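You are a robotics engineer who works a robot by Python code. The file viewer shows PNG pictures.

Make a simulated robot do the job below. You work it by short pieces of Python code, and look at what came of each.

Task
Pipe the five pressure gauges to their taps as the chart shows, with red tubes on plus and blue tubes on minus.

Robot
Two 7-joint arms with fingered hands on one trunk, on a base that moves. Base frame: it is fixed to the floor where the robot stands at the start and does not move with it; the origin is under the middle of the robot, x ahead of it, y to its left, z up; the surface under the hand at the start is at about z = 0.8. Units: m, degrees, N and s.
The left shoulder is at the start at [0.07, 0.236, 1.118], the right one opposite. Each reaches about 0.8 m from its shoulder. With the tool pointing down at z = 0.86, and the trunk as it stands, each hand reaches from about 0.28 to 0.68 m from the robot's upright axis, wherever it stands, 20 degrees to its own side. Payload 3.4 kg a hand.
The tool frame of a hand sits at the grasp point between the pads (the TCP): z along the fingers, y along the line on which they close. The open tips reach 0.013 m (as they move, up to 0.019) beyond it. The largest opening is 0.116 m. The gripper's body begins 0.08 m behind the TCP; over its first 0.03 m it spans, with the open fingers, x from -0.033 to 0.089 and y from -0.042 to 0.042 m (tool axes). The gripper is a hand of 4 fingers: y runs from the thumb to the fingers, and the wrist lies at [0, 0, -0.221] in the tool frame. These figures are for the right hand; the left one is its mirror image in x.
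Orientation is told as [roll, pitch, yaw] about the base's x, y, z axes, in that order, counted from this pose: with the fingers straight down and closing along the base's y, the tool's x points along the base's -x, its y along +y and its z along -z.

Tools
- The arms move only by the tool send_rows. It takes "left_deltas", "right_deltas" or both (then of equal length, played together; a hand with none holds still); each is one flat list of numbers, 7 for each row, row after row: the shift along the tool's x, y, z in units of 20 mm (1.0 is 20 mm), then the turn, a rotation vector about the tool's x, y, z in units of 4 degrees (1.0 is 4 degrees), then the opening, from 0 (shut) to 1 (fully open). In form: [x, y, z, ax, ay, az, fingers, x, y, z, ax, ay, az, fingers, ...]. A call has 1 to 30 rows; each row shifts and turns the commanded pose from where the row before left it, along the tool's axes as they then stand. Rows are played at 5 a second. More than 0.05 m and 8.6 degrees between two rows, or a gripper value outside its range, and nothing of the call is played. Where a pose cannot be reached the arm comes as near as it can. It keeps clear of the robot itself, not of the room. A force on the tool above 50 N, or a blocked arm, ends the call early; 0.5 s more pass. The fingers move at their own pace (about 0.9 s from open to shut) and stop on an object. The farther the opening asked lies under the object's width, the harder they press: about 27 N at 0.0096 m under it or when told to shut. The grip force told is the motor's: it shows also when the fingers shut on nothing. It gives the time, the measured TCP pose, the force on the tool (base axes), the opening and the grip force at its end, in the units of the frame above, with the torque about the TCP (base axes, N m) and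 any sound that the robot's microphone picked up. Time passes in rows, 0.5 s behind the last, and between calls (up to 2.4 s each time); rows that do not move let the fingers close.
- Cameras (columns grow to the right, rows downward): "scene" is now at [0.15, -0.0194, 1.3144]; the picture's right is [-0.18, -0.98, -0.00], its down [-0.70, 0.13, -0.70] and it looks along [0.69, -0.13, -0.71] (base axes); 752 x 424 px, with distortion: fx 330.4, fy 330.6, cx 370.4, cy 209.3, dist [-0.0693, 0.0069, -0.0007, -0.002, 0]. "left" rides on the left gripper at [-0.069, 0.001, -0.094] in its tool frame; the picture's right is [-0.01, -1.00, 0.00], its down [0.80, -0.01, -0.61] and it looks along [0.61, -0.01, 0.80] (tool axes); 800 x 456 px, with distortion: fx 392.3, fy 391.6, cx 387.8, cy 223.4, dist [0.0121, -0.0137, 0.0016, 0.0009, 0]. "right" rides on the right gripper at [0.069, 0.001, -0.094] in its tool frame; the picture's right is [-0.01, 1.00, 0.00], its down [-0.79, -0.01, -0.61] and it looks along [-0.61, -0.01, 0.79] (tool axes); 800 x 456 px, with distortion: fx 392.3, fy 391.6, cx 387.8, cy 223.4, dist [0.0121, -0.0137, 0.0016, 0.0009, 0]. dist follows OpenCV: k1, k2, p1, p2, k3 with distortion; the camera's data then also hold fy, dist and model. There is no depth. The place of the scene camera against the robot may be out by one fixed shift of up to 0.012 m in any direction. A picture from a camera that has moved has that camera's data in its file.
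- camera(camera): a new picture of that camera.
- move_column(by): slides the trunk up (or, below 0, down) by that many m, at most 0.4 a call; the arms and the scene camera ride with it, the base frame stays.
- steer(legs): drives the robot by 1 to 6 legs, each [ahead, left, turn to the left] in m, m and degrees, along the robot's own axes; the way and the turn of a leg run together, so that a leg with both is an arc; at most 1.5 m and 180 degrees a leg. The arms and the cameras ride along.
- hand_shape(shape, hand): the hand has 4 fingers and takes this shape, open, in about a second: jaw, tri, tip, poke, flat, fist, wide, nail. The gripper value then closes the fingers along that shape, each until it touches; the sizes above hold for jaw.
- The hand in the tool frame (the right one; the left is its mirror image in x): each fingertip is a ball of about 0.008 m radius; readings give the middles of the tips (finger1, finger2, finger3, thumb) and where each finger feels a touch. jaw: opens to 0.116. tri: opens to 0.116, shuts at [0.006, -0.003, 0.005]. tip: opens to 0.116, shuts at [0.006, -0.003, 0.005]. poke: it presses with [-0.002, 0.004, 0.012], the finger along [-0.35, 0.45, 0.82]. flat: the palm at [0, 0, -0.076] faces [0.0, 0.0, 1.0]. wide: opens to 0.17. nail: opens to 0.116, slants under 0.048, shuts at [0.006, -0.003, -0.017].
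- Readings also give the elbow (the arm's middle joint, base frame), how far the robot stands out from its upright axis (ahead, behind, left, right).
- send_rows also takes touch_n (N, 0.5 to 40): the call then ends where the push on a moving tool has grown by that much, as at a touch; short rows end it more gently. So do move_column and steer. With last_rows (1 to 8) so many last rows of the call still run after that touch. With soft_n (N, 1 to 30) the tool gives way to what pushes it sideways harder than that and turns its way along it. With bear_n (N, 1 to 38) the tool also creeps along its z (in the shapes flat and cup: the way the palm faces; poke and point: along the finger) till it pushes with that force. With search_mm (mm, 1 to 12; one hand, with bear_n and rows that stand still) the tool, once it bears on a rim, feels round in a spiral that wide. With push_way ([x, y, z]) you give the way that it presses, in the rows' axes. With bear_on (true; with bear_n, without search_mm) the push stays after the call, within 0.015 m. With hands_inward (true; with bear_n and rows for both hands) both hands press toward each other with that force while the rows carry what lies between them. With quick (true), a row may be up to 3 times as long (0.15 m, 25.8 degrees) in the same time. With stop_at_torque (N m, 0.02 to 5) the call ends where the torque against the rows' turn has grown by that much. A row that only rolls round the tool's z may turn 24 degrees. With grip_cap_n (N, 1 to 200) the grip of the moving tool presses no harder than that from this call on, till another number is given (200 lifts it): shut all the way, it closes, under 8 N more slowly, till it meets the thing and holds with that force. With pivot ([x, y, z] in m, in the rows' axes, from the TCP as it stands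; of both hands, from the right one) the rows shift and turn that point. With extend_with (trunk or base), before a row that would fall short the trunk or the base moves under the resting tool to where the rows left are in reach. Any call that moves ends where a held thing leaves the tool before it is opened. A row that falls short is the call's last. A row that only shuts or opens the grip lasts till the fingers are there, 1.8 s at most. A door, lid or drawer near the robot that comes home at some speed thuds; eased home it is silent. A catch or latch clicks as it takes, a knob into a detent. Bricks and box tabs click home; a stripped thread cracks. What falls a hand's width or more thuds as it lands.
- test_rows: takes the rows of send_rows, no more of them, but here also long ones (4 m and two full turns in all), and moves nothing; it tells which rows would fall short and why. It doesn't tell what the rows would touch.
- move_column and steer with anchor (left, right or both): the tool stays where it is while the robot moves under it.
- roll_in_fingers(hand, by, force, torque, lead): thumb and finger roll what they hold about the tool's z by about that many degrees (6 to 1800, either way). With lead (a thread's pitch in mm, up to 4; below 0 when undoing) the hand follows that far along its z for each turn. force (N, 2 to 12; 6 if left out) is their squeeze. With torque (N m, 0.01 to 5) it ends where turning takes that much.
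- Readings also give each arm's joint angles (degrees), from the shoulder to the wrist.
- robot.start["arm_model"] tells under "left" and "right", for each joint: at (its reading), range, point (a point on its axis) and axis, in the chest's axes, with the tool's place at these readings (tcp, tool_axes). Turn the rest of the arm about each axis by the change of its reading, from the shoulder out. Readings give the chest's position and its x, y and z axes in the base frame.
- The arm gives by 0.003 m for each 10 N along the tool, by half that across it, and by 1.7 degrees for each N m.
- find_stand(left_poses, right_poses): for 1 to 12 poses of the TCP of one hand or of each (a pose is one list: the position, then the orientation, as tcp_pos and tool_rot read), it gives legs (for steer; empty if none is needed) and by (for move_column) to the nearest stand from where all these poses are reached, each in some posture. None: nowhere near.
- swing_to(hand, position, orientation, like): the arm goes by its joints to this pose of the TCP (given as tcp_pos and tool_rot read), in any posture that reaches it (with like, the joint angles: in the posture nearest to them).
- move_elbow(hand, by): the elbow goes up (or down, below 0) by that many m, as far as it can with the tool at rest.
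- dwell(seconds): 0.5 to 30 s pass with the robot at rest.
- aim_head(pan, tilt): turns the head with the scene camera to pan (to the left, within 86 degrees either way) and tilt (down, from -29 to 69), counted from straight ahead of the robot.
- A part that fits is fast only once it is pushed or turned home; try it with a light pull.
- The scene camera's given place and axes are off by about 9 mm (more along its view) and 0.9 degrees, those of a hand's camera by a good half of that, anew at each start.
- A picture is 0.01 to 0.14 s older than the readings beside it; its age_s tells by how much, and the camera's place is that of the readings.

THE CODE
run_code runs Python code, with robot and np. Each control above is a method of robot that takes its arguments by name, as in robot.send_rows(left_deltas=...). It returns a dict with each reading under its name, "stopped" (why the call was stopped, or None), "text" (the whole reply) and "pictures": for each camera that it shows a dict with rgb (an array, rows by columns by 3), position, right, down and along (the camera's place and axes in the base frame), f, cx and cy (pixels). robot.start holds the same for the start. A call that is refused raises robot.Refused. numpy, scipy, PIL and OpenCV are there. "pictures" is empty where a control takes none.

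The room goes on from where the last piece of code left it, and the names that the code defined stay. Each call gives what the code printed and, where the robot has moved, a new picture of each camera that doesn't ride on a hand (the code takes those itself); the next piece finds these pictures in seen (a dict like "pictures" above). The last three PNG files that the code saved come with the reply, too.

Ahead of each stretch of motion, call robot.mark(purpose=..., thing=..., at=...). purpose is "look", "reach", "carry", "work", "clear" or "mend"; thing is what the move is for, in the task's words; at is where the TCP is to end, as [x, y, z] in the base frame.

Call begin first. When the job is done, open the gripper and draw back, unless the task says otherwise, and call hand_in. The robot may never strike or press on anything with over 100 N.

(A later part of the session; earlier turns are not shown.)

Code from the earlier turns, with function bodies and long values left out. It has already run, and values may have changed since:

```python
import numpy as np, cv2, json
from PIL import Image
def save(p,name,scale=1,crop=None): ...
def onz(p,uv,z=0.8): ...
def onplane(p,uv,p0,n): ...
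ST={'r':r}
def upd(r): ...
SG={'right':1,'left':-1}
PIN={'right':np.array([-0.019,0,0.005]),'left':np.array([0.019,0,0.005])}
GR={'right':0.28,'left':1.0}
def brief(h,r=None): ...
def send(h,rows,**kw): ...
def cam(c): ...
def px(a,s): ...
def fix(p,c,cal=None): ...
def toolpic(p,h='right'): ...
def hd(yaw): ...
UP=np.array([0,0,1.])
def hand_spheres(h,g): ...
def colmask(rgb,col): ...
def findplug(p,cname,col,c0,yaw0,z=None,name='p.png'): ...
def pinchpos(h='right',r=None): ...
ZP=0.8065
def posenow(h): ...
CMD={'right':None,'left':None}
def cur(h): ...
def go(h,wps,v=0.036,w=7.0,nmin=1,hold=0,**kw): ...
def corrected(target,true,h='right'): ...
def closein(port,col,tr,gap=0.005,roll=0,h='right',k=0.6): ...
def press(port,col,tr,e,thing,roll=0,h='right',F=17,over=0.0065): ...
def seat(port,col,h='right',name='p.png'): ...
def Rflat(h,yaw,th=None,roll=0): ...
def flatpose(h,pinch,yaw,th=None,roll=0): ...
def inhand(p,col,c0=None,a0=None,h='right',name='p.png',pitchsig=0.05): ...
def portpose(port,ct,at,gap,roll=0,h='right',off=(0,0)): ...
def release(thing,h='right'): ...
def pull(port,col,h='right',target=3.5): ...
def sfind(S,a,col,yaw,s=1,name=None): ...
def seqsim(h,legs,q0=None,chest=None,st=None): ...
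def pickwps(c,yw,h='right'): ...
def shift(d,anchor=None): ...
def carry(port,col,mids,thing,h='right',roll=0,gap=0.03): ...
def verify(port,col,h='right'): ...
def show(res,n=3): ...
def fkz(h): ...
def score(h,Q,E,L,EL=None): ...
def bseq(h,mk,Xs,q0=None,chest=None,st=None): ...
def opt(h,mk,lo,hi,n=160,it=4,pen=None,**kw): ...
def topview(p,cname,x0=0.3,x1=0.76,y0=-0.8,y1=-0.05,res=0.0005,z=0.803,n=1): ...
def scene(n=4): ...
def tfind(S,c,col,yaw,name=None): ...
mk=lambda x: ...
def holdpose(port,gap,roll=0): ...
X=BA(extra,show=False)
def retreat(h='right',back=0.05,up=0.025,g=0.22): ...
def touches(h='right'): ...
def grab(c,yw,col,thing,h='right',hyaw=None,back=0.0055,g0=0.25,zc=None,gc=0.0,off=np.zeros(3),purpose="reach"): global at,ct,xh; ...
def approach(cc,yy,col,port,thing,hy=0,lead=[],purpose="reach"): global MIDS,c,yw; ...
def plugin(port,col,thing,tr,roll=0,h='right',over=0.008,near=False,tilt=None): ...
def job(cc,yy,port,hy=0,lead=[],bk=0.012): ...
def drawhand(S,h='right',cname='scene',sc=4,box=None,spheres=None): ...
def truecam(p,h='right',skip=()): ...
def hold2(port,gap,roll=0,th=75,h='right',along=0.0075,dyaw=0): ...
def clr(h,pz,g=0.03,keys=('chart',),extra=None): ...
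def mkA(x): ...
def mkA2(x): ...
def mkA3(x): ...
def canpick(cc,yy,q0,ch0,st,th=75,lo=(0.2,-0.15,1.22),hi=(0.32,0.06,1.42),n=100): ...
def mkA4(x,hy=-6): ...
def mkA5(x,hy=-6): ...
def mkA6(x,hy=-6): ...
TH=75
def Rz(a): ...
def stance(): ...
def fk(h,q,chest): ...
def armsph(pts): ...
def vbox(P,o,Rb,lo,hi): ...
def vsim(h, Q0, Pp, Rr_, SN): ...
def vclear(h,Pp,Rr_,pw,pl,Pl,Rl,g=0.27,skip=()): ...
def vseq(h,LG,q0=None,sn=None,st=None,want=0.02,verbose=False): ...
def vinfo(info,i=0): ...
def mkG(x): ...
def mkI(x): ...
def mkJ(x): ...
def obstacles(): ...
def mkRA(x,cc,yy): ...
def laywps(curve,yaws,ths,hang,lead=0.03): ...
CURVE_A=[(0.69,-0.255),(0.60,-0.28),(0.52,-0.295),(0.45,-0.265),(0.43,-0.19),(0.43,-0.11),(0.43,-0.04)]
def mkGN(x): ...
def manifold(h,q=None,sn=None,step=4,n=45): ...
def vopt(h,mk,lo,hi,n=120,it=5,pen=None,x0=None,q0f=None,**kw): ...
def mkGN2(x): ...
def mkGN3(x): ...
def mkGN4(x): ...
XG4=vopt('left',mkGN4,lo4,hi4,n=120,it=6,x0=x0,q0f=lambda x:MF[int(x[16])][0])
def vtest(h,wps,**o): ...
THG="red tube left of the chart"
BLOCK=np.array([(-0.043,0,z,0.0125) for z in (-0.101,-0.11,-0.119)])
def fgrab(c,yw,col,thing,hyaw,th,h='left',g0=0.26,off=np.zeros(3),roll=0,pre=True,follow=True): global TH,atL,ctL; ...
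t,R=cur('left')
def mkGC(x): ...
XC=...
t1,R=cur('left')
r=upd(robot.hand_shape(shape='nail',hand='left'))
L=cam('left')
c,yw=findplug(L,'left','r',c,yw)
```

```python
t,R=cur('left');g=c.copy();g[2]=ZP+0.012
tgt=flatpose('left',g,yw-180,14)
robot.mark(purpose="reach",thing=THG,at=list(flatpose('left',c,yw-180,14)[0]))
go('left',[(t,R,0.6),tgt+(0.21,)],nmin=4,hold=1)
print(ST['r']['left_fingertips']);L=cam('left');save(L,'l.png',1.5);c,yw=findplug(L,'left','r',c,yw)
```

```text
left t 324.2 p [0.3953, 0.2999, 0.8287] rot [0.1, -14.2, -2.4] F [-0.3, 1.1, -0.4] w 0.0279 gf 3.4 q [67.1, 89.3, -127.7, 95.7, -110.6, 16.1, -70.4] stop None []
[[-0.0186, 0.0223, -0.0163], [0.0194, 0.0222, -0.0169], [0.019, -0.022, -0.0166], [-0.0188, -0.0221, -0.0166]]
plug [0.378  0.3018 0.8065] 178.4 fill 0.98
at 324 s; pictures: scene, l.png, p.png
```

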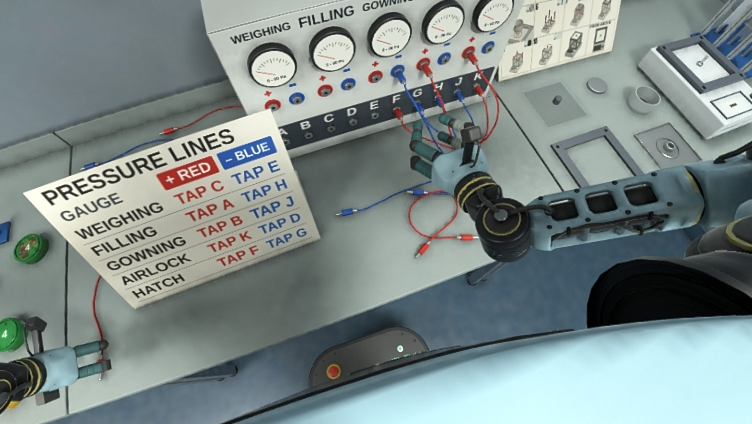

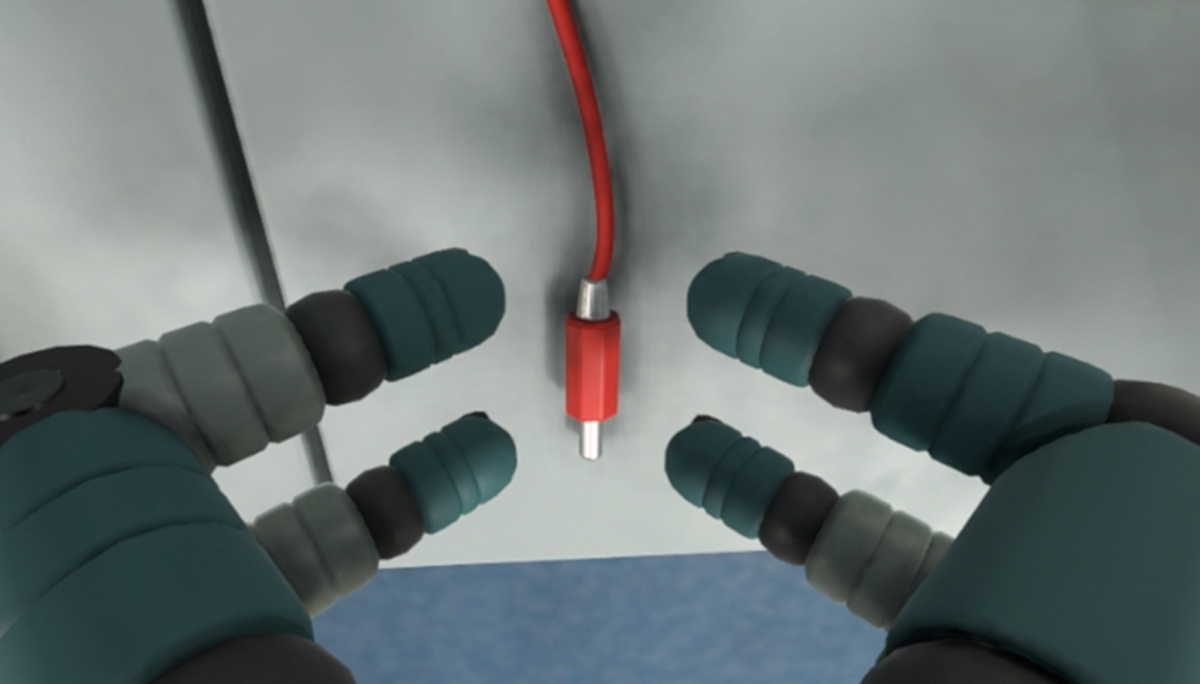

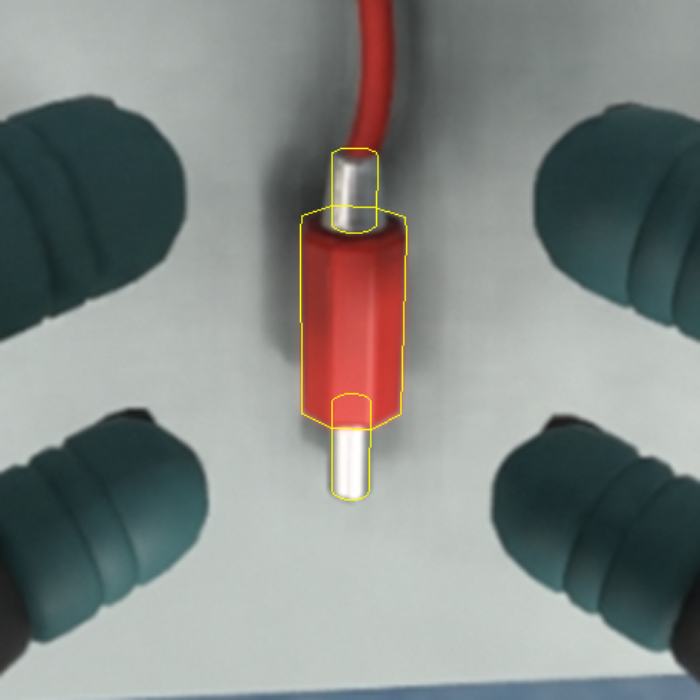

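```python
PINJ=PIN['left'].copy();PINN=np.array([0.019,0,-0.0166]);PIN['left']=PINN
g=c.copy();g[2]=ZP+0.0025;tr=posenow('left');hy=yw-180
a=corrected(flatpose('left',g+0.014*UP,hy,14),tr,'left');a2=corrected(flatpose('left',g+0.003*UP,hy,14),tr,'left');b=corrected(flatpose('left',g-0.005*UP,hy,14),tr,'left')
print(cur('left')[0],a[0],b[0])
r=go('left',[a2,b],v=0.005,w=4,touch_n=2.5);print(pinchpos('left'),touches('left'))
if r['stopped']:
    r=send('left',[[0,0,0,0,0,0,0]]*3,grip_cap_n=6,bear_n=3);CMD['left']=None
    print(r['left_fingertips'],touches('left'),pinchpos('left'));save(cam('left'),'l.png',1.5)
```

```text
[0.3952 0.302  0.8279] [0.4003 0.3016 0.8098] [0.4003 0.3016 0.7908]
left t 326.6 p [0.4016, 0.3012, 0.7977] rot [0.1, -14.1, -1.9] F [0.3, 0.8, 2.3] w 0.0242 gf 0.2 q [60.6, 81.9, -125.9, 88.6, -109.8, 11.5, -66.8] stop stopped in row 9 (left hand): the force on the tool changed by as much as was asked; the commanded pose now lies on the row's line, as far along as the tool got ['left_touch: [-, [0.0232, 0.018, -0.0086], [0.0235, -0.0182, -0.0093], -]', "stopped in row 9 (left hand): the force on the tool changed by as much as was asked; the commanded pose now lies on the row's line, as far along as the tool got"]
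[0.3791 0.3019 0.8092] [None, [0.0232, 0.018, -0.0086], [0.0235, -0.0182, -0.0093], None]
left t 328.3 p [0.4018, 0.3011, 0.7973] rot [0.2, -14.1, -1.6] F [-0.2, 0.3, 2.0] w 0.0025 gf 5.5 q [60.5, 81.8, -125.9, 88.5, -110.1, 11.4, -66.4] stop None ['left_touch: [-, [0.0191, 0.0057, -0.0163], [0.0189, -0.0064, -0.0165], -]']
[[-0.019, 0.0067, -0.0184], [0.0182, 0.012, -0.0176], [0.0188, -0.0128, -0.0184], [-0.0186, -0.0057, -0.0193]] [None, [0.0191, 0.0057, -0.0163], [0.0189, -0.0064, -0.0165], None] [0.3793 0.3017 0.8088]
at 328 s; pictures: scene, l.png
```

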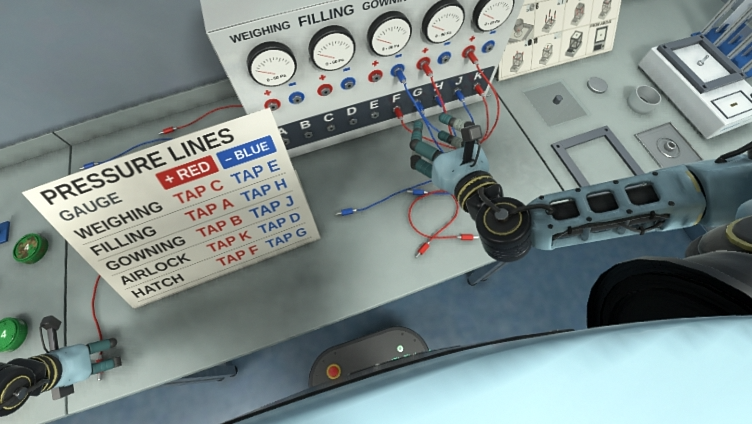

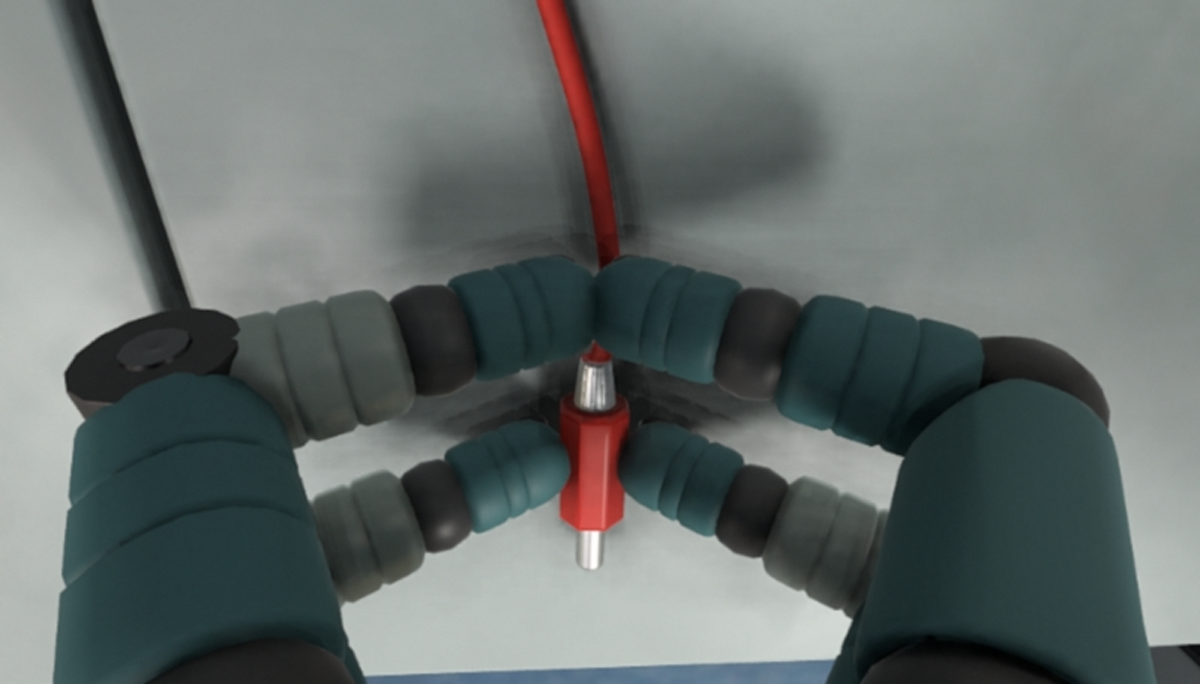

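```python
robot.mark(purpose="carry",thing=THG,at=[0.43,-0.05,0.80])
t,R=cur('left');go('left',[(t+[0.002,0,0.035],R)],v=0.009)
print(ST['r']['left_fingertips'],touches('left'));save(cam('left'),'l.png',1.5)
```

```text
left t 329.9 p [0.4037, 0.2994, 0.8309] rot [0.1, -14.2, -1.9] F [-0.9, -0.8, 0.3] w 0.0025 gf 5.9 q [64.1, 89.2, -122.8, 95.7, -108.6, 18.0, -71.8] stop None ['left_touch: [-, [0.0189, 0.0062, -0.0179], [0.0179, -0.0076, -0.0168], -]']
[[-0.019, 0.0067, -0.0184], [0.0182, 0.012, -0.0176], [0.0188, -0.0128, -0.0184], [-0.0186, -0.0057, -0.0193]] [None, [0.0189, 0.0062, -0.0179], [0.0179, -0.0076, -0.0168], None]
at 330 s; pictures: scene, l.png
```

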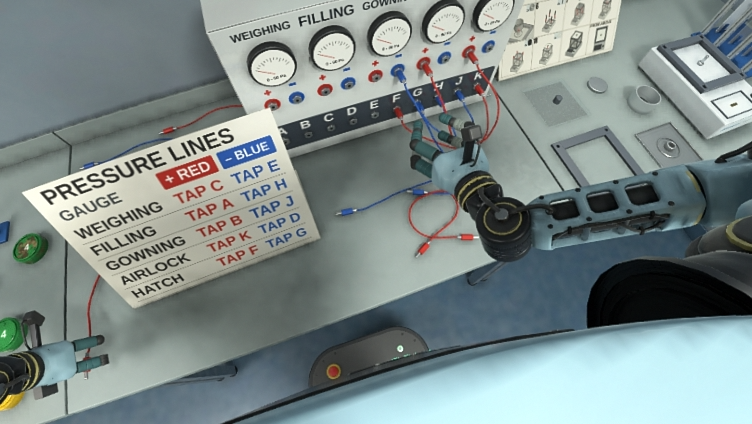

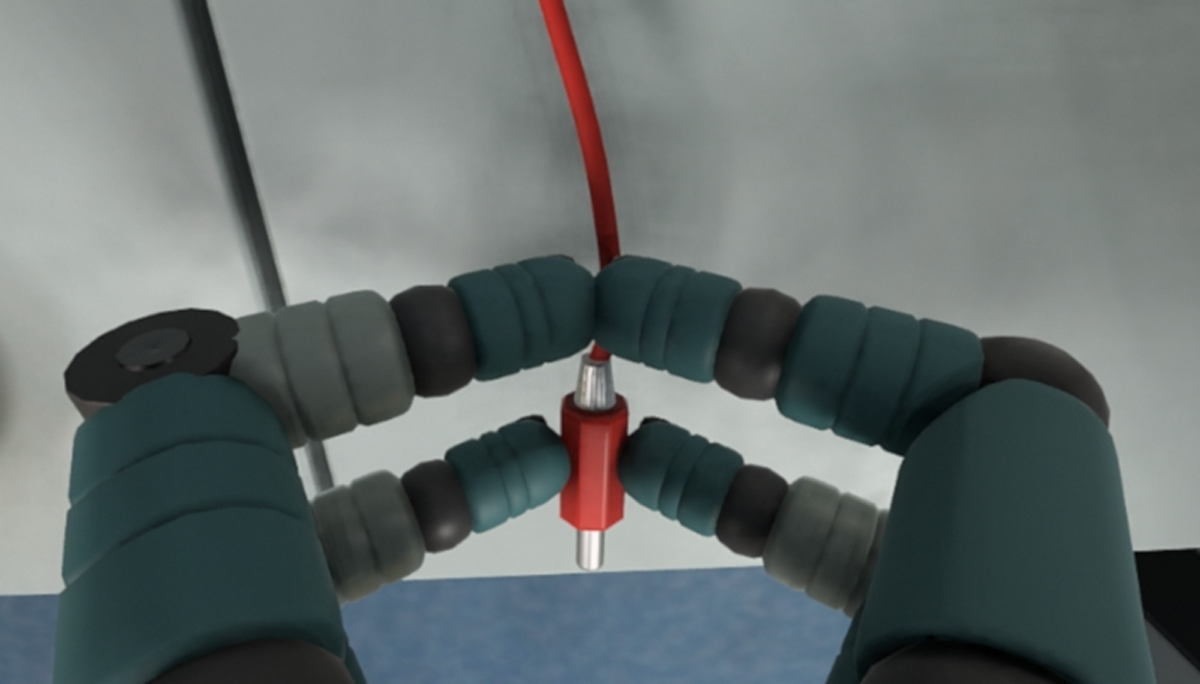

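```python
LNAIL=cam('left')
x=XC;wp=[flatpose('left',[0.55,0.33,1.09],x[0],x[1]),flatpose('left',[0.69,0.31,1.31],-12,50)]
if vtest('left',wp,g=0.3):
    go('left',wp,v=0.03);print(ST['r']['left_fingertips'],touches('left'))
    L=cam('left');save(L,'l.png',1.5)
q=fix(toolpic(LNAIL,'left'),'left')
for a in [(152,350),(66,380),(70,430),(1108,420)]: print(a,onplane(q,px(a,1.5),[-0.028 if a[0]==152 else -0.022,0,0],np.array([1.,0,0])))
```

```text
marg 36 err 0.0000 spd 6 len 15 [101, 75, -81, 71, -79, 61, -107] {}
17 ['every row is in reach']
left t 334.8 p [0.7149, 0.3043, 1.3141] rot [-0.4, -49.6, -11.7] F [-0.4, 0.1, -0.8] w 0.0024 gf 5.6 q [96.1, 75.7, -74.5, 72.6, -81.4, 63.0, -106.7] stop None ['left_touch: [-, [0.02, 0.006, -0.0159], [0.0189, -0.0073, -0.0166], -]']
[[-0.019, 0.0067, -0.0184], [0.0182, 0.012, -0.0176], [0.0188, -0.0128, -0.0184], [-0.0186, -0.0057, -0.0193]] [None, [0.02, 0.006, -0.0159], [0.0189, -0.0073, -0.0166], None]
(152, 350) [-0.028   0.0504 -0.041 ]
(66, 380) [-0.022   0.0643 -0.0395]
(70, 430) [-0.022   0.0581 -0.0476]
(1108, 420) [-0.022  -0.0584 -0.0437]
at 335 s; pictures: scene, l.png
```

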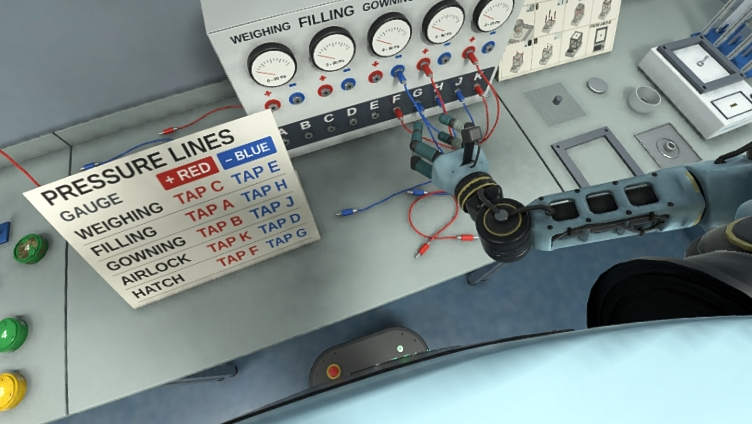

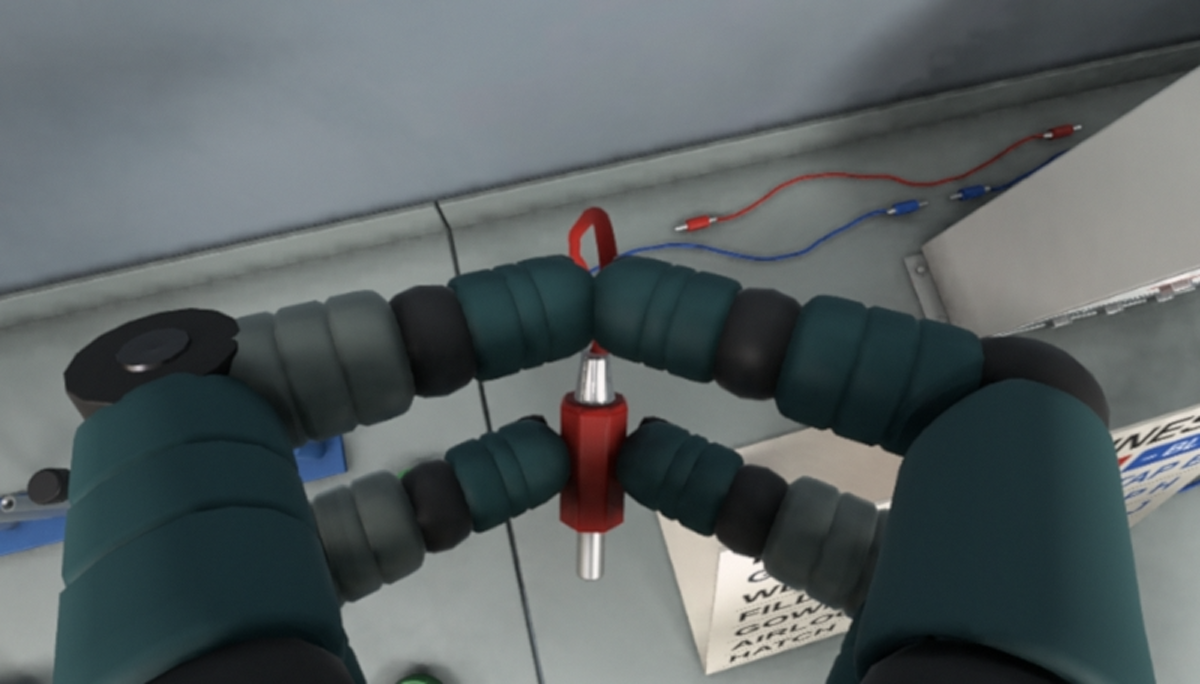

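```python
S=scene(4);q=fix(S,'scene');pp_=pinchpos('left');print(pp_)
m=colmask(S['rgb'],'r') if False else None
rgb=S['rgb'].astype(int);red=(rgb[...,0]-np.maximum(rgb[...,1],rgb[...,2]))
for u_ in (1,10,20,30,36):
    v_=140+red[140:195,u_].argmax();print(u_,v_,onplane(q,(u_,v_),pp_,hd(78)).round(3))
save(S,'t.png',6,(0,120,160,260))
```

```text
[0.6905 0.3095 1.3104]
1 150 [0.732 0.301 1.061]
10 157 [0.73  0.301 1.043]
20 166 [0.724 0.302 1.021]
30 158 [0.749 0.297 1.009]
36 180 [0.716 0.304 0.983]
at 339 s; pictures: t.png
```

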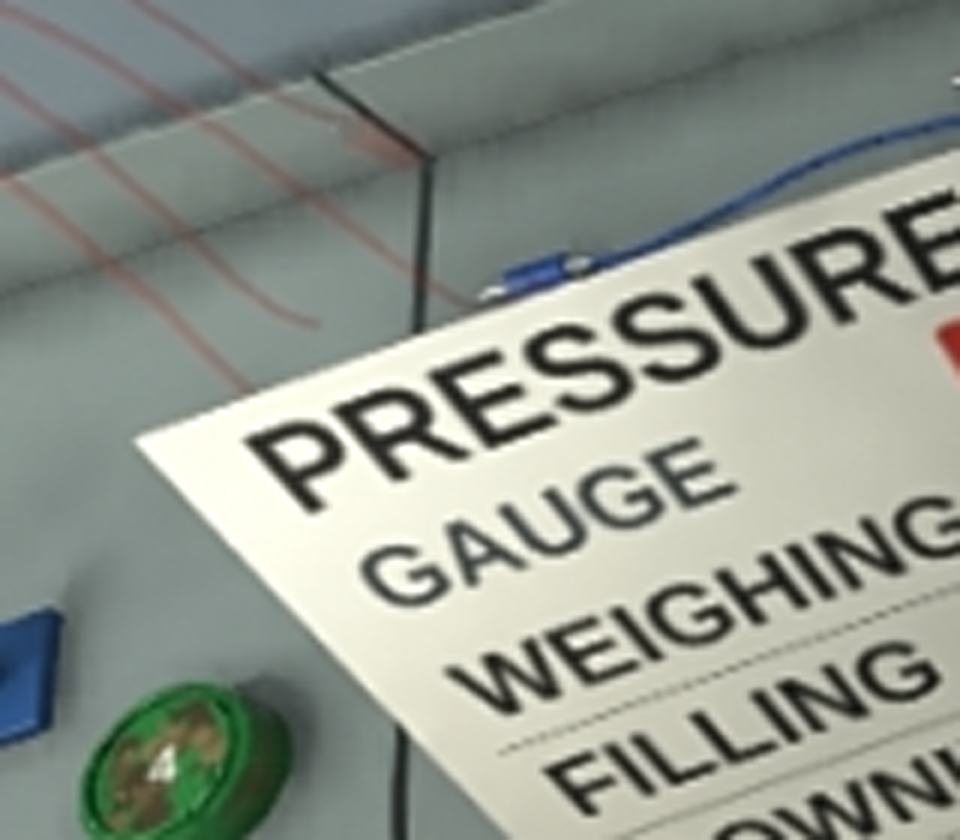

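```python
def redness(rgb):
    r=rgb.astype(int);return r[...,0]-np.maximum(r[...,1],r[...,2])
ims=[];out=[]
for i in range(16):
    r=robot.camera(camera='scene');P=r['pictures']['scene'];q=fix(P,'scene');red=redness(P['rgb'])
    v_=95+red[95:175,8].argmax();out.append((r.get('time_s'),round(float(onplane(q,(8,v_),pp_,hd(78))[0]),3)));ims.append(P['rgb'][100:200,0:120])
print(out)
M=np.vstack([np.hstack(ims[i:i+4]) for i in range(0,16,4)]);Image.fromarray(cv2.resize(M,None,fx=2.5,fy=2.5,interpolation=cv2.INTER_CUBIC)).save('t.png')
```

```text
[(None, 0.776), (None, 0.729), (None, 0.748), (None, 0.798), (None, 0.778), (None, 0.733), (None, 0.749), (None, 0.8), (None, 0.78), (None, 0.716), (None, 0.713), (None, 0.714), (None, 0.714), (None, 0.716), (None, 0.714), (None, 0.714)]
at 345 s; pictures: t.png
```

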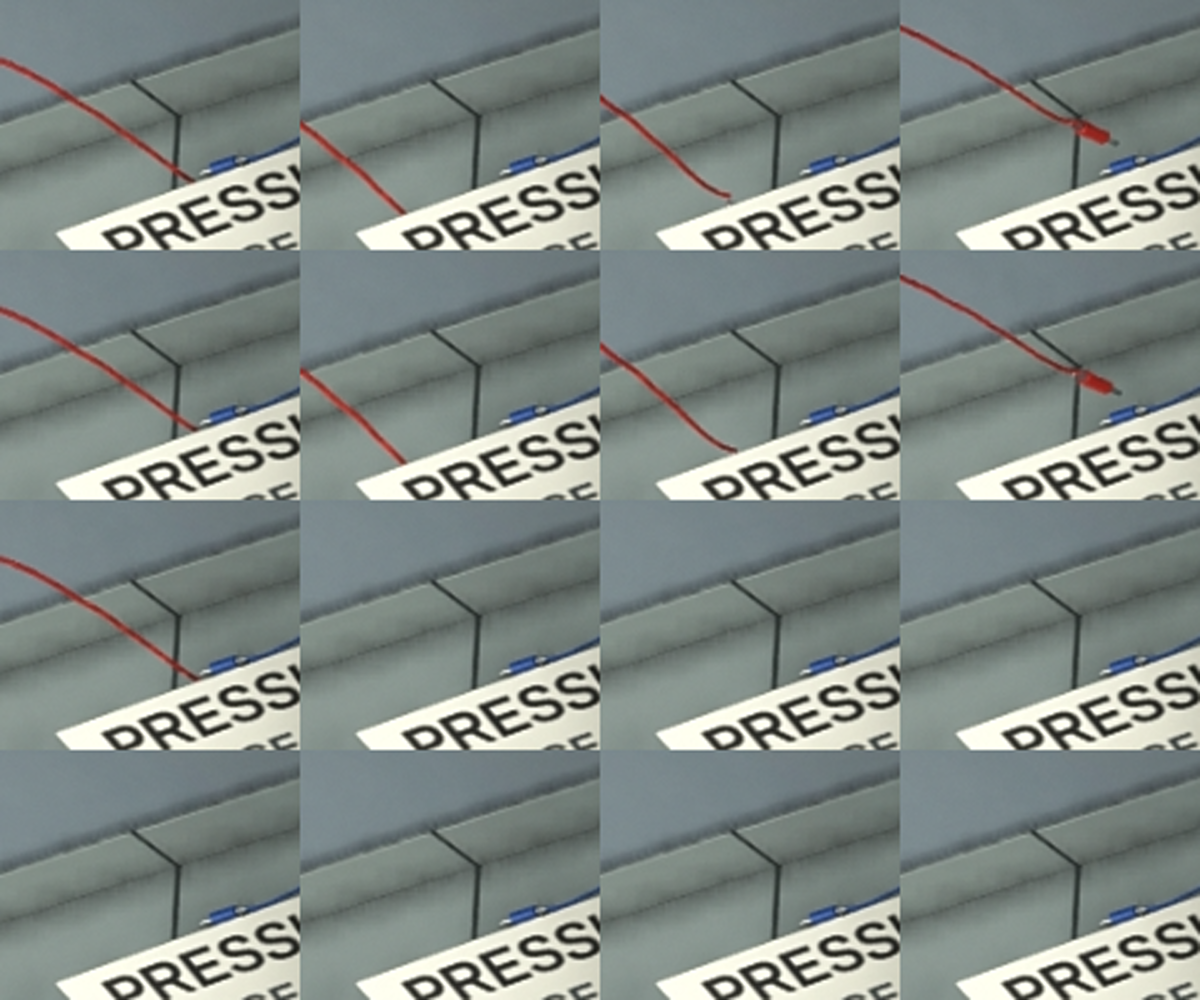

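```python
r=robot.camera(camera='left');print(r['text'][:1500]);L=r['pictures']['left'];save(L,'l.png',1.5)
S=scene(3);save(S,'t.png',1.6)
```

```text
taken
at 345 s; pictures: l.png, t.png
```

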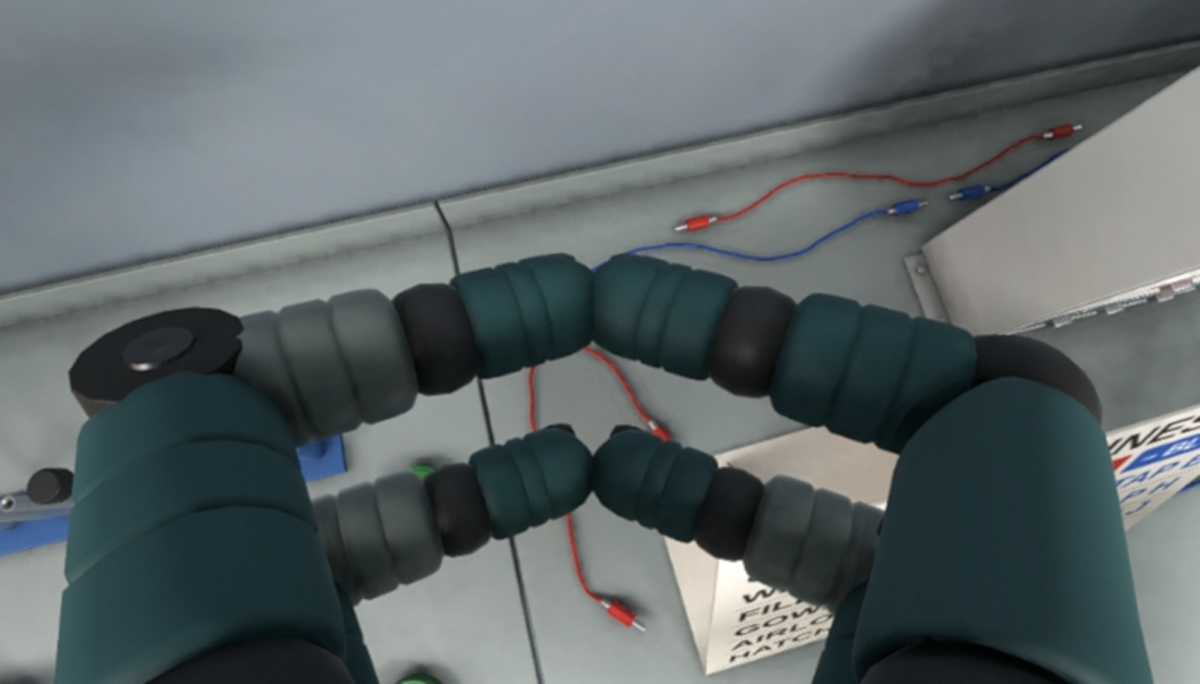

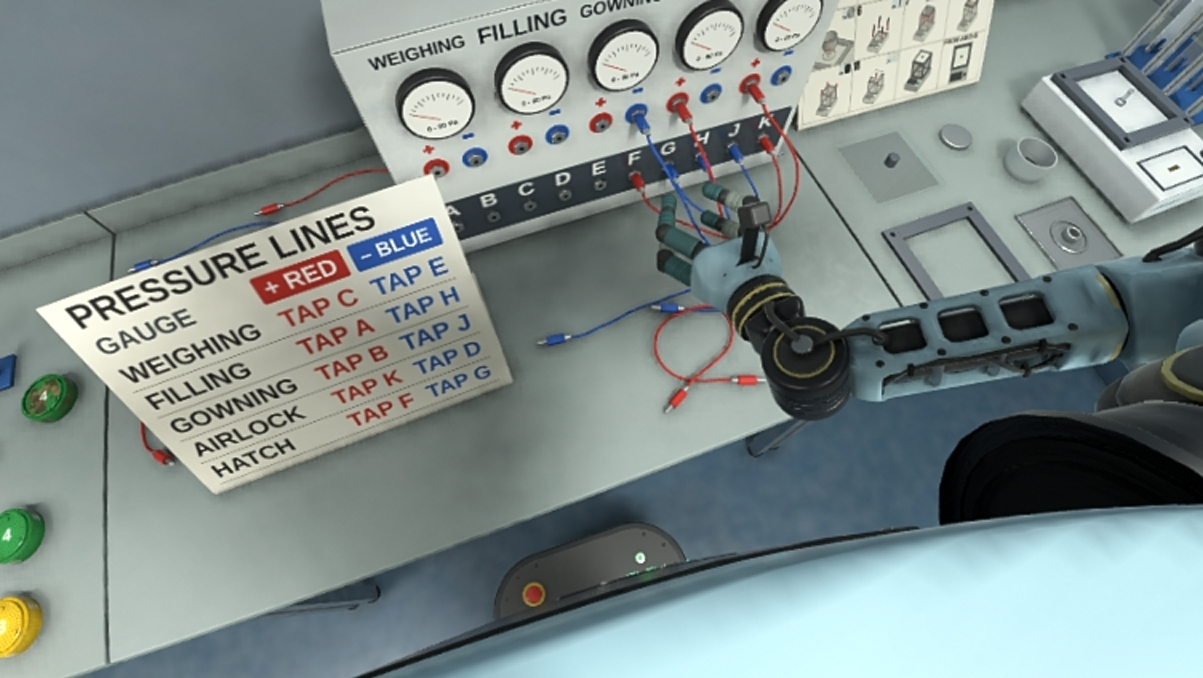

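```python
r=upd(robot.dwell(seconds=0.5));print([l for l in r['text'].split('\n') if 'left' in l or 'heard' in l])
Ls=[cam('left') for i in range(3)];L=dict(Ls[-1]);L['rgb']=np.mean([p['rgb'] for p in Ls],0).round().astype(np.uint8);q=fix(L,'left');LFALL=L
c1,y1=findplug(L,'left','r',onz(q,px((620,612),1.5),ZP),-140)
print([onz(q,px(a,1.5),0.803).round(3) for a in [(640,628),(585,590),(570,520),(533,400),(535,365),(592,350),(630,395),(660,432)]])
for nm,a,col,y in [('iL',(697,223),'r',90),('hR',(905,207),'b',-90),('jL',(972,191),'b',90)]:
    print(nm,end=' ');findplug(L,'left',col,onz(q,px(a,1.5),ZP),y,name=None)
print('chart BL',onz(q,px((707,673),1.5),0.801),X['cBL'])
Image.fromarray(topview(L,'left',0.42,1.0,0.05,0.62)).save('t.png')
S=scene(3);sfind(S,(101,285),'r',-140);Image.fromarray(topview(S,'scene',0.28,0.8,-0.1,0.6)).save('l.png')
```

```text
['left_tcp_pos: [0.7142, 0.3036, 1.3129]', 'left_tool_rot: [-0.3, -49.5, -11.8]', 'left_contact_force: [0.1, -0.5, 0.8]', 'left_mean force: [0.19, -0.21, 0.06]', 'left_wrist_torque: [0.01, 0.02, 0.0]', 'left_grip_width: 0.0', 'left_finger_force: 5.9', 'left_shape: nail', 'left_fingertips: [[-0.0192, 0.0058, -0.0176], [0.0193, 0.0069, -0.02], [0.019, -0.0073, -0.0209], [-0.0186, -0.005, -0.0183]]', 'left_joint angles: [96.0, 75.8, -74.6, 72.8, -81.4, 62.9, -106.6]', 'left_elbow: [0.265, 0.292, 1.3544]', 'trunk travel left (down, up): [-0.841, 0.099]']
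plug [0.5433 0.2983 0.8065] -133.7 fill 0.99
[array([0.525, 0.282, 0.803]), array([0.569, 0.328, 0.803]), array([0.637, 0.33 , 0.803]), array([0.764, 0.345, 0.803]), array([0.8  , 0.337, 0.803]), array([0.805, 0.274, 0.803]), array([0.749, 0.244, 0.803]), array([0.705, 0.221, 0.803])]
iL plug [0.9247 0.1292 0.8065] 93.7 fill 0.95
hR plug [ 0.8989 -0.106   0.8065] -87.5 fill 0.92
jL plug [ 0.9025 -0.1866  0.8065] 92.5 fill 0.87
chart BL [0.4731 0.2273 0.801 ] [0.4723 0.2288 0.8003]
plug [0.5435 0.3007 0.8065] -132.4 fill 0.83
at 346 s; pictures: scene, p.png, t.png, l.png
```

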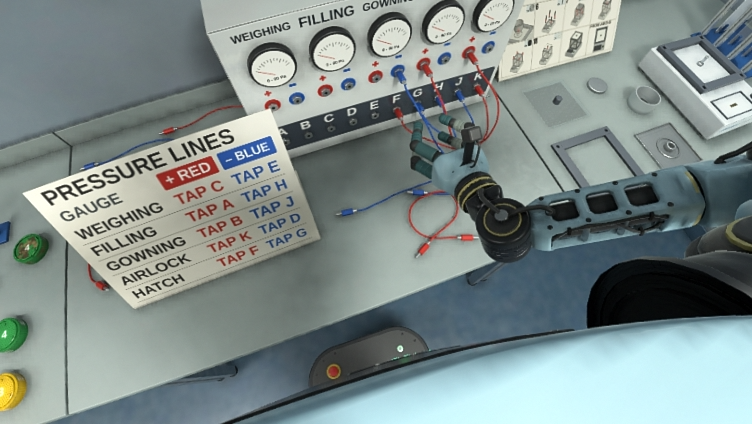

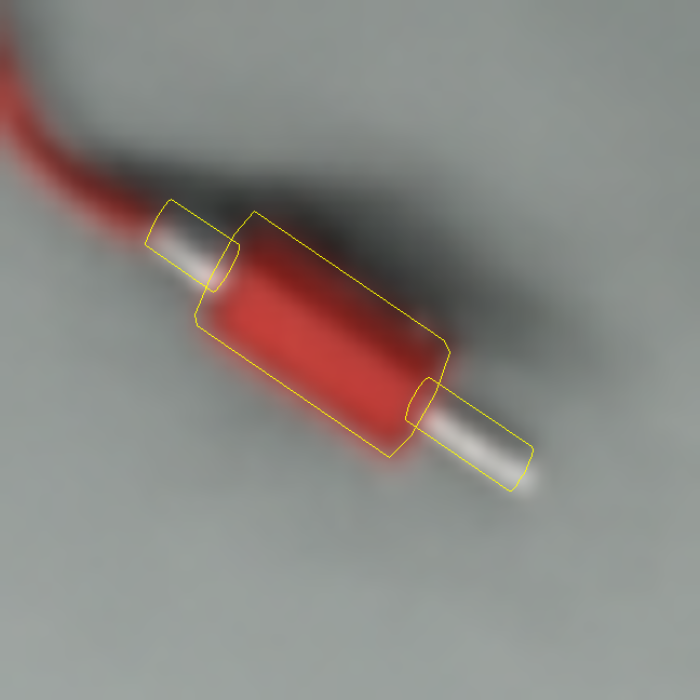

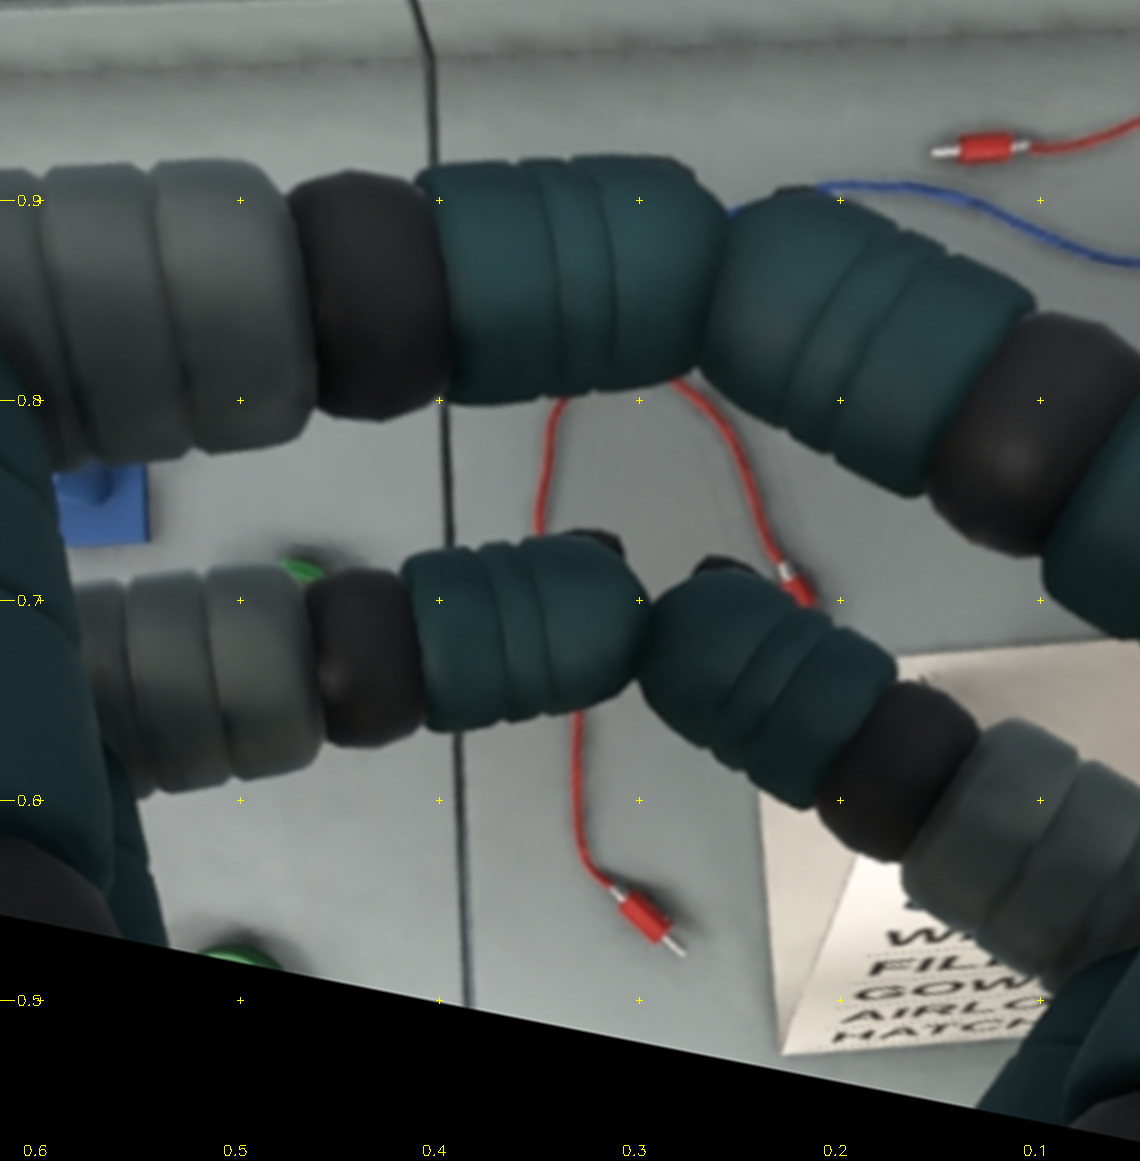

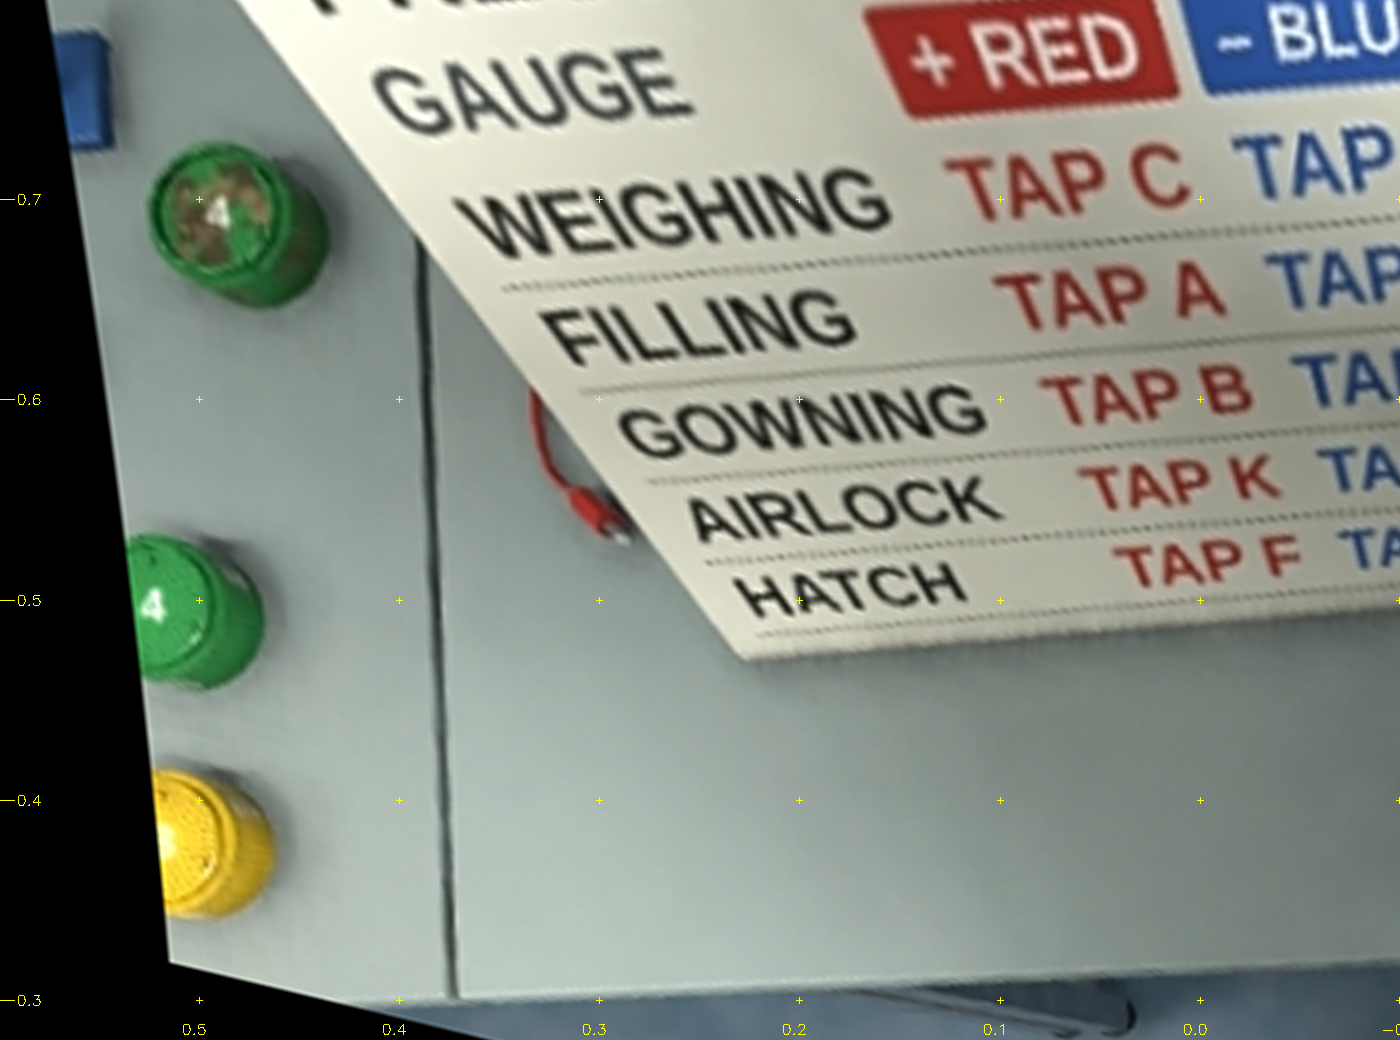

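```python
SHAPE={'left':'nail','right':'jaw'}
_hs0=globals().get('_hs0',hand_spheres)
def hand_spheres(h,g):
    S=_hs0(h,g)
    if SHAPE[h]=='nail' and g<0.42:
        yt=0.008+0.058*g;k=0.0505+0.37*(yt-0.007)
        for i,(sx,sy) in enumerate([(1,1),(1,-1),(-1,1),(-1,-1)]):
            S[7*i:7*i+5]=[(sx*.019,sy*yt,-.017,.008),(sx*.019,sy*(.62*yt+.38*k),-.026,.009),(sx*.019,sy*(.3*yt+.7*k),-.034,.0105),(sx*.019,sy*k,-.042,.0145),(sx*.019,sy*(k+.03)/2,-.063,.013)]
    return np.vstack([S,BLOCK*[SG[h],1,1,1]])
print(SG)
P1=np.array([0.5433,0.2985,ZP]);Y1=-133.5
def rsh(sn): return np.array(sn[:3])+Rz(sn[3])@[0.067,-0.237,0]
def LP(p,z,yaw,th,roll=0): return flatpose('left',[p[0],p[1],z],yaw,th,roll)
ZD=0.828
def dragwps(x,end,yend):
    return [LP((0.43,0.31),ZD,x[0],x[1],x[2]),LP((0.385,0.15),ZD,x[3],x[4],x[5]),LP((0.40,-0.08),ZD,x[6],x[7],x[8]),LP((0.46,-0.27),ZD+0.01,x[9],x[10],x[11]),LP(end[:2]-0.06*hd(yend)[:2],ZD+0.015,yend-12,x[12]),LP(end,0.812,yend,x[12])]
ENDA=np.array([0.625,-0.285,ZP])
def mkD(x):
    return [('to',x[:4]),('rows',[LP((x[4],x[5]),x[6],x[7],x[8],x[23]),LP(P1,ZP+0.06,Y1,x[9]),LP(P1,ZP,Y1,x[9])],{'want':0.01,'g':0.22}),('rows',[LP(P1+[-0.01,0,0],ZD,Y1,x[9])]+dragwps(x[10:23],ENDA,20),{'g':0.08,'want':0.015})]
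lo=[0.1,-0.22,1.18,-20, 0.5,0.3,1.0,-100,0, 6, -130,-15,-25, -115,-10,-30, -100,-10,-30, -60,0,-25, 10, -25]
hi=[0.22,-0.05,1.34,5, 0.66,0.38,1.2,-50,40, 20, -80,25,25, -50,35,30, -40,40,30, 0,40,25, 30, 25]
XD=vopt('left',mkD,lo,hi,n=130,it=7,pen=lambda x:600*max(0,np.linalg.norm(rsh(x[:4])-[0.5,-0.27,0.874])-0.545)+30*max(0,x[22]-x[9]-15)/10)
```

```text
{'right': 1, 'left': -1}
score -203.0 x [0.191, -0.05, 1.269, -18.242, 0.583, 0.376, 1.148, -66.149, 18.091, 6.0, -80.0, 1.763, -8.587, -83.3, 4.331, -8.178, -88.423, 32.754, -21.782, -38.535, 0.912, 5.604, 19.01, -22.934]
  marg 0 err 0.0555 spd 8 len 22 [69, 96, -125, 113, -108, 39, -172] {'chart': 0.001}
  marg 0 err 0.0495 spd 18 len 37 [56, -23, -95, 20, -131, 68, 9] {'chart': 0.005}
at 346 s; pictures: none, as the robot has not moved
```

```python
def dragwps(x,end,yend,the):
    return [LP((0.43,0.31),ZD,x[0],x[1],x[2]),LP((0.385,0.15),ZD,x[3],x[4],x[5]),LP((0.40,-0.08),ZD,x[6],x[7],x[8]),LP((0.46,-0.27),ZD+0.01,x[9],x[10],x[11]),LP(end[:2]-0.06*hd(yend)[:2],ZD+0.015,yend+180-10,the),LP(end,0.812,yend+180,the)]
def mkD(x):
    return [('to',x[:4]),('rows',[LP((x[4],x[5]),x[6],x[7],x[8],x[23]),LP(P1,ZP+0.06,Y1+180,x[9]),LP(P1,ZP,Y1+180,x[9])],{'want':0.01,'g':0.22}),('rows',[LP(P1+[-0.01,0.005,0],ZD,Y1+180,x[9])]+dragwps(x[10:22],ENDA,x[24],x[22]),{'g':0.08,'want':0.012})]
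lo=[0.1,-0.25,1.18,-20, 0.5,0.3,1.0,0,0, 6, 35,-10,-20, 60,-12,-25, 80,-12,-25, 115,-10,-20, 0, -25, 0]
hi=[0.22,-0.1,1.36,5, 0.66,0.38,1.2,45,40, 20, 75,20,20, 110,20,25, 125,20,25, 170,15,20, 10, 25, 25]
XD=vopt('left',mkD,lo,hi,n=130,it=7,pen=lambda x:600*max(0,np.linalg.norm(rsh(x[:4])-[0.5,-0.27,0.874])-0.545)-0.2*x[24])
```

```text
score 4.7 x [0.13, -0.247, 1.237, 0.234, 0.651, 0.355, 1.041, 28.321, 31.402, 15.224, 52.714, 12.897, 13.121, 81.807, 18.949, 16.23, 123.03, 19.811, 11.626, 150.401, 1.076, -0.46, 1.823, 3.259, 1.59]
  marg 50 err 0.0000 spd 8 len 14 [65, 76, -102, 77, -104, 43, -31] {'chart': 0.012}
  marg 19 err 0.0000 spd 17 len 25 [58, -3, -82, 50, -118, 78, 147] {'chart': 0.017}
at 346 s; pictures: none, as the robot has not moved
```

```python
sn=stance();lo2=list(lo);hi2=list(hi);lo2[:4]=sn[0]-1e-4,sn[1]-1e-4,1.2,sn[3]-.01;hi2[:4]=sn[0]+1e-4,sn[1]+1e-4,1.3,sn[3]+.01;lo2[24]=8;lo2[4]=0.5
x0=np.clip(XD,lo2,hi2)
XD2=vopt('left',mkD,lo2,hi2,n=110,it=5,x0=x0,pen=lambda x:600*max(0,np.linalg.norm(rsh(x[:4])-[0.5,-0.27,0.874])-0.555)-0.2*x[24])
s2=XD2[:4]
xb=vopt('right',lambda x:mkRA(x,ENDA,XD2[24]),list(s2-1e-4)+[0.5,-0.42,0,50,5,65,20],list(s2+1e-4)+[0.62,-0.28,45,85,40,90,70],n=60,it=3)
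```

```text
score -8.6 x [0.106, -0.202, 1.2, 0.195, 0.61, 0.355, 1.0, 21.121, 25.451, 13.28, 56.476, 9.772, 16.936, 89.375, 20.0, 24.634, 125.0, 15.536, -0.826, 165.901, 5.938, 5.776, 0.0, 5.424, 13.839]
  marg 46 err 0.0000 spd 9 len 12 [69, 75, -99, 84, -106, 53, -26] {'chart': 0.014}
  marg 3 err 0.0000 spd 21 len 26 [63, -19, -80, 29, -118, 77, 153] {'chart': 0.019}
score -13.0 x [0.106, -0.202, 1.2, 0.195, 0.616, -0.352, 45.0, 76.06, 7.202, 65.0, 47.869]
  marg 1 err 0.0002 spd 29 len 12 [48, 40, -100, 104, -34, -58, -162] {'table': 0.018}
  marg 5 err 0.0000 spd 16 len 15 [25, 16, -59, 75, -82, -29, -63] {'panel': 0.005, 'table': 0.031, 'chart': 0.019}
at 346 s; pictures: none, as the robot has not moved
```

```python
lo2[:4]=0.15,-0.23,sn[2]-1e-4,-6;hi2[:4]=0.23,-0.17,sn[2]+1e-4,6;lo2[24]=5
x0=np.clip(XD,lo2,hi2);x0[0]=0.2
XD3=vopt('left',mkD,lo2,hi2,n=120,it=6,x0=x0,pen=lambda x:600*max(0,np.linalg.norm(rsh(x[:4])-[0.5,-0.27,0.874])-0.555)-0.2*x[24])
s2=XD3[:4]
xb=vopt('right',lambda x:mkRA(x,ENDA,XD3[24]),list(s2-1e-4)+[0.5,-0.42,0,50,5,65,20],list(s2+1e-4)+[0.64,-0.28,45,85,40,90,70],n=60,it=3)
```

```text
score 3.6 x [0.209, -0.23, 1.335, -0.934, 0.66, 0.366, 1.016, 27.345, 25.302, 14.232, 63.004, 10.397, 13.42, 82.641, 19.906, 11.056, 116.376, 20.0, -10.577, 150.16, -1.263, 2.004, 2.281, 1.952, 6.859]
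  marg 40 err 0.0000 spd 8 len 17 [53, 74, -112, 77, -114, 25, -14] {'chart': 0.013}
  marg 16 err 0.0000 spd 16 len 26 [36, -6, -70, 51, -144, 74, 153] {'chart': 0.018}
score 3.5 x [0.209, -0.23, 1.335, -0.934, 0.61, -0.42, 0.624, 85.0, 6.227, 71.246, 34.099]
  marg 11 err 0.0000 spd 12 len 8 [23, 22, -98, 79, -55, -67, -150] {'table': 0.018}
  marg 14 err 0.0000 spd 12 len 15 [27, 5, -91, 48, -88, -55, -37] {'panel': 0.005, 'table': 0.035, 'chart': 0.019}
at 346 s; pictures: none, as the robot has not moved
```

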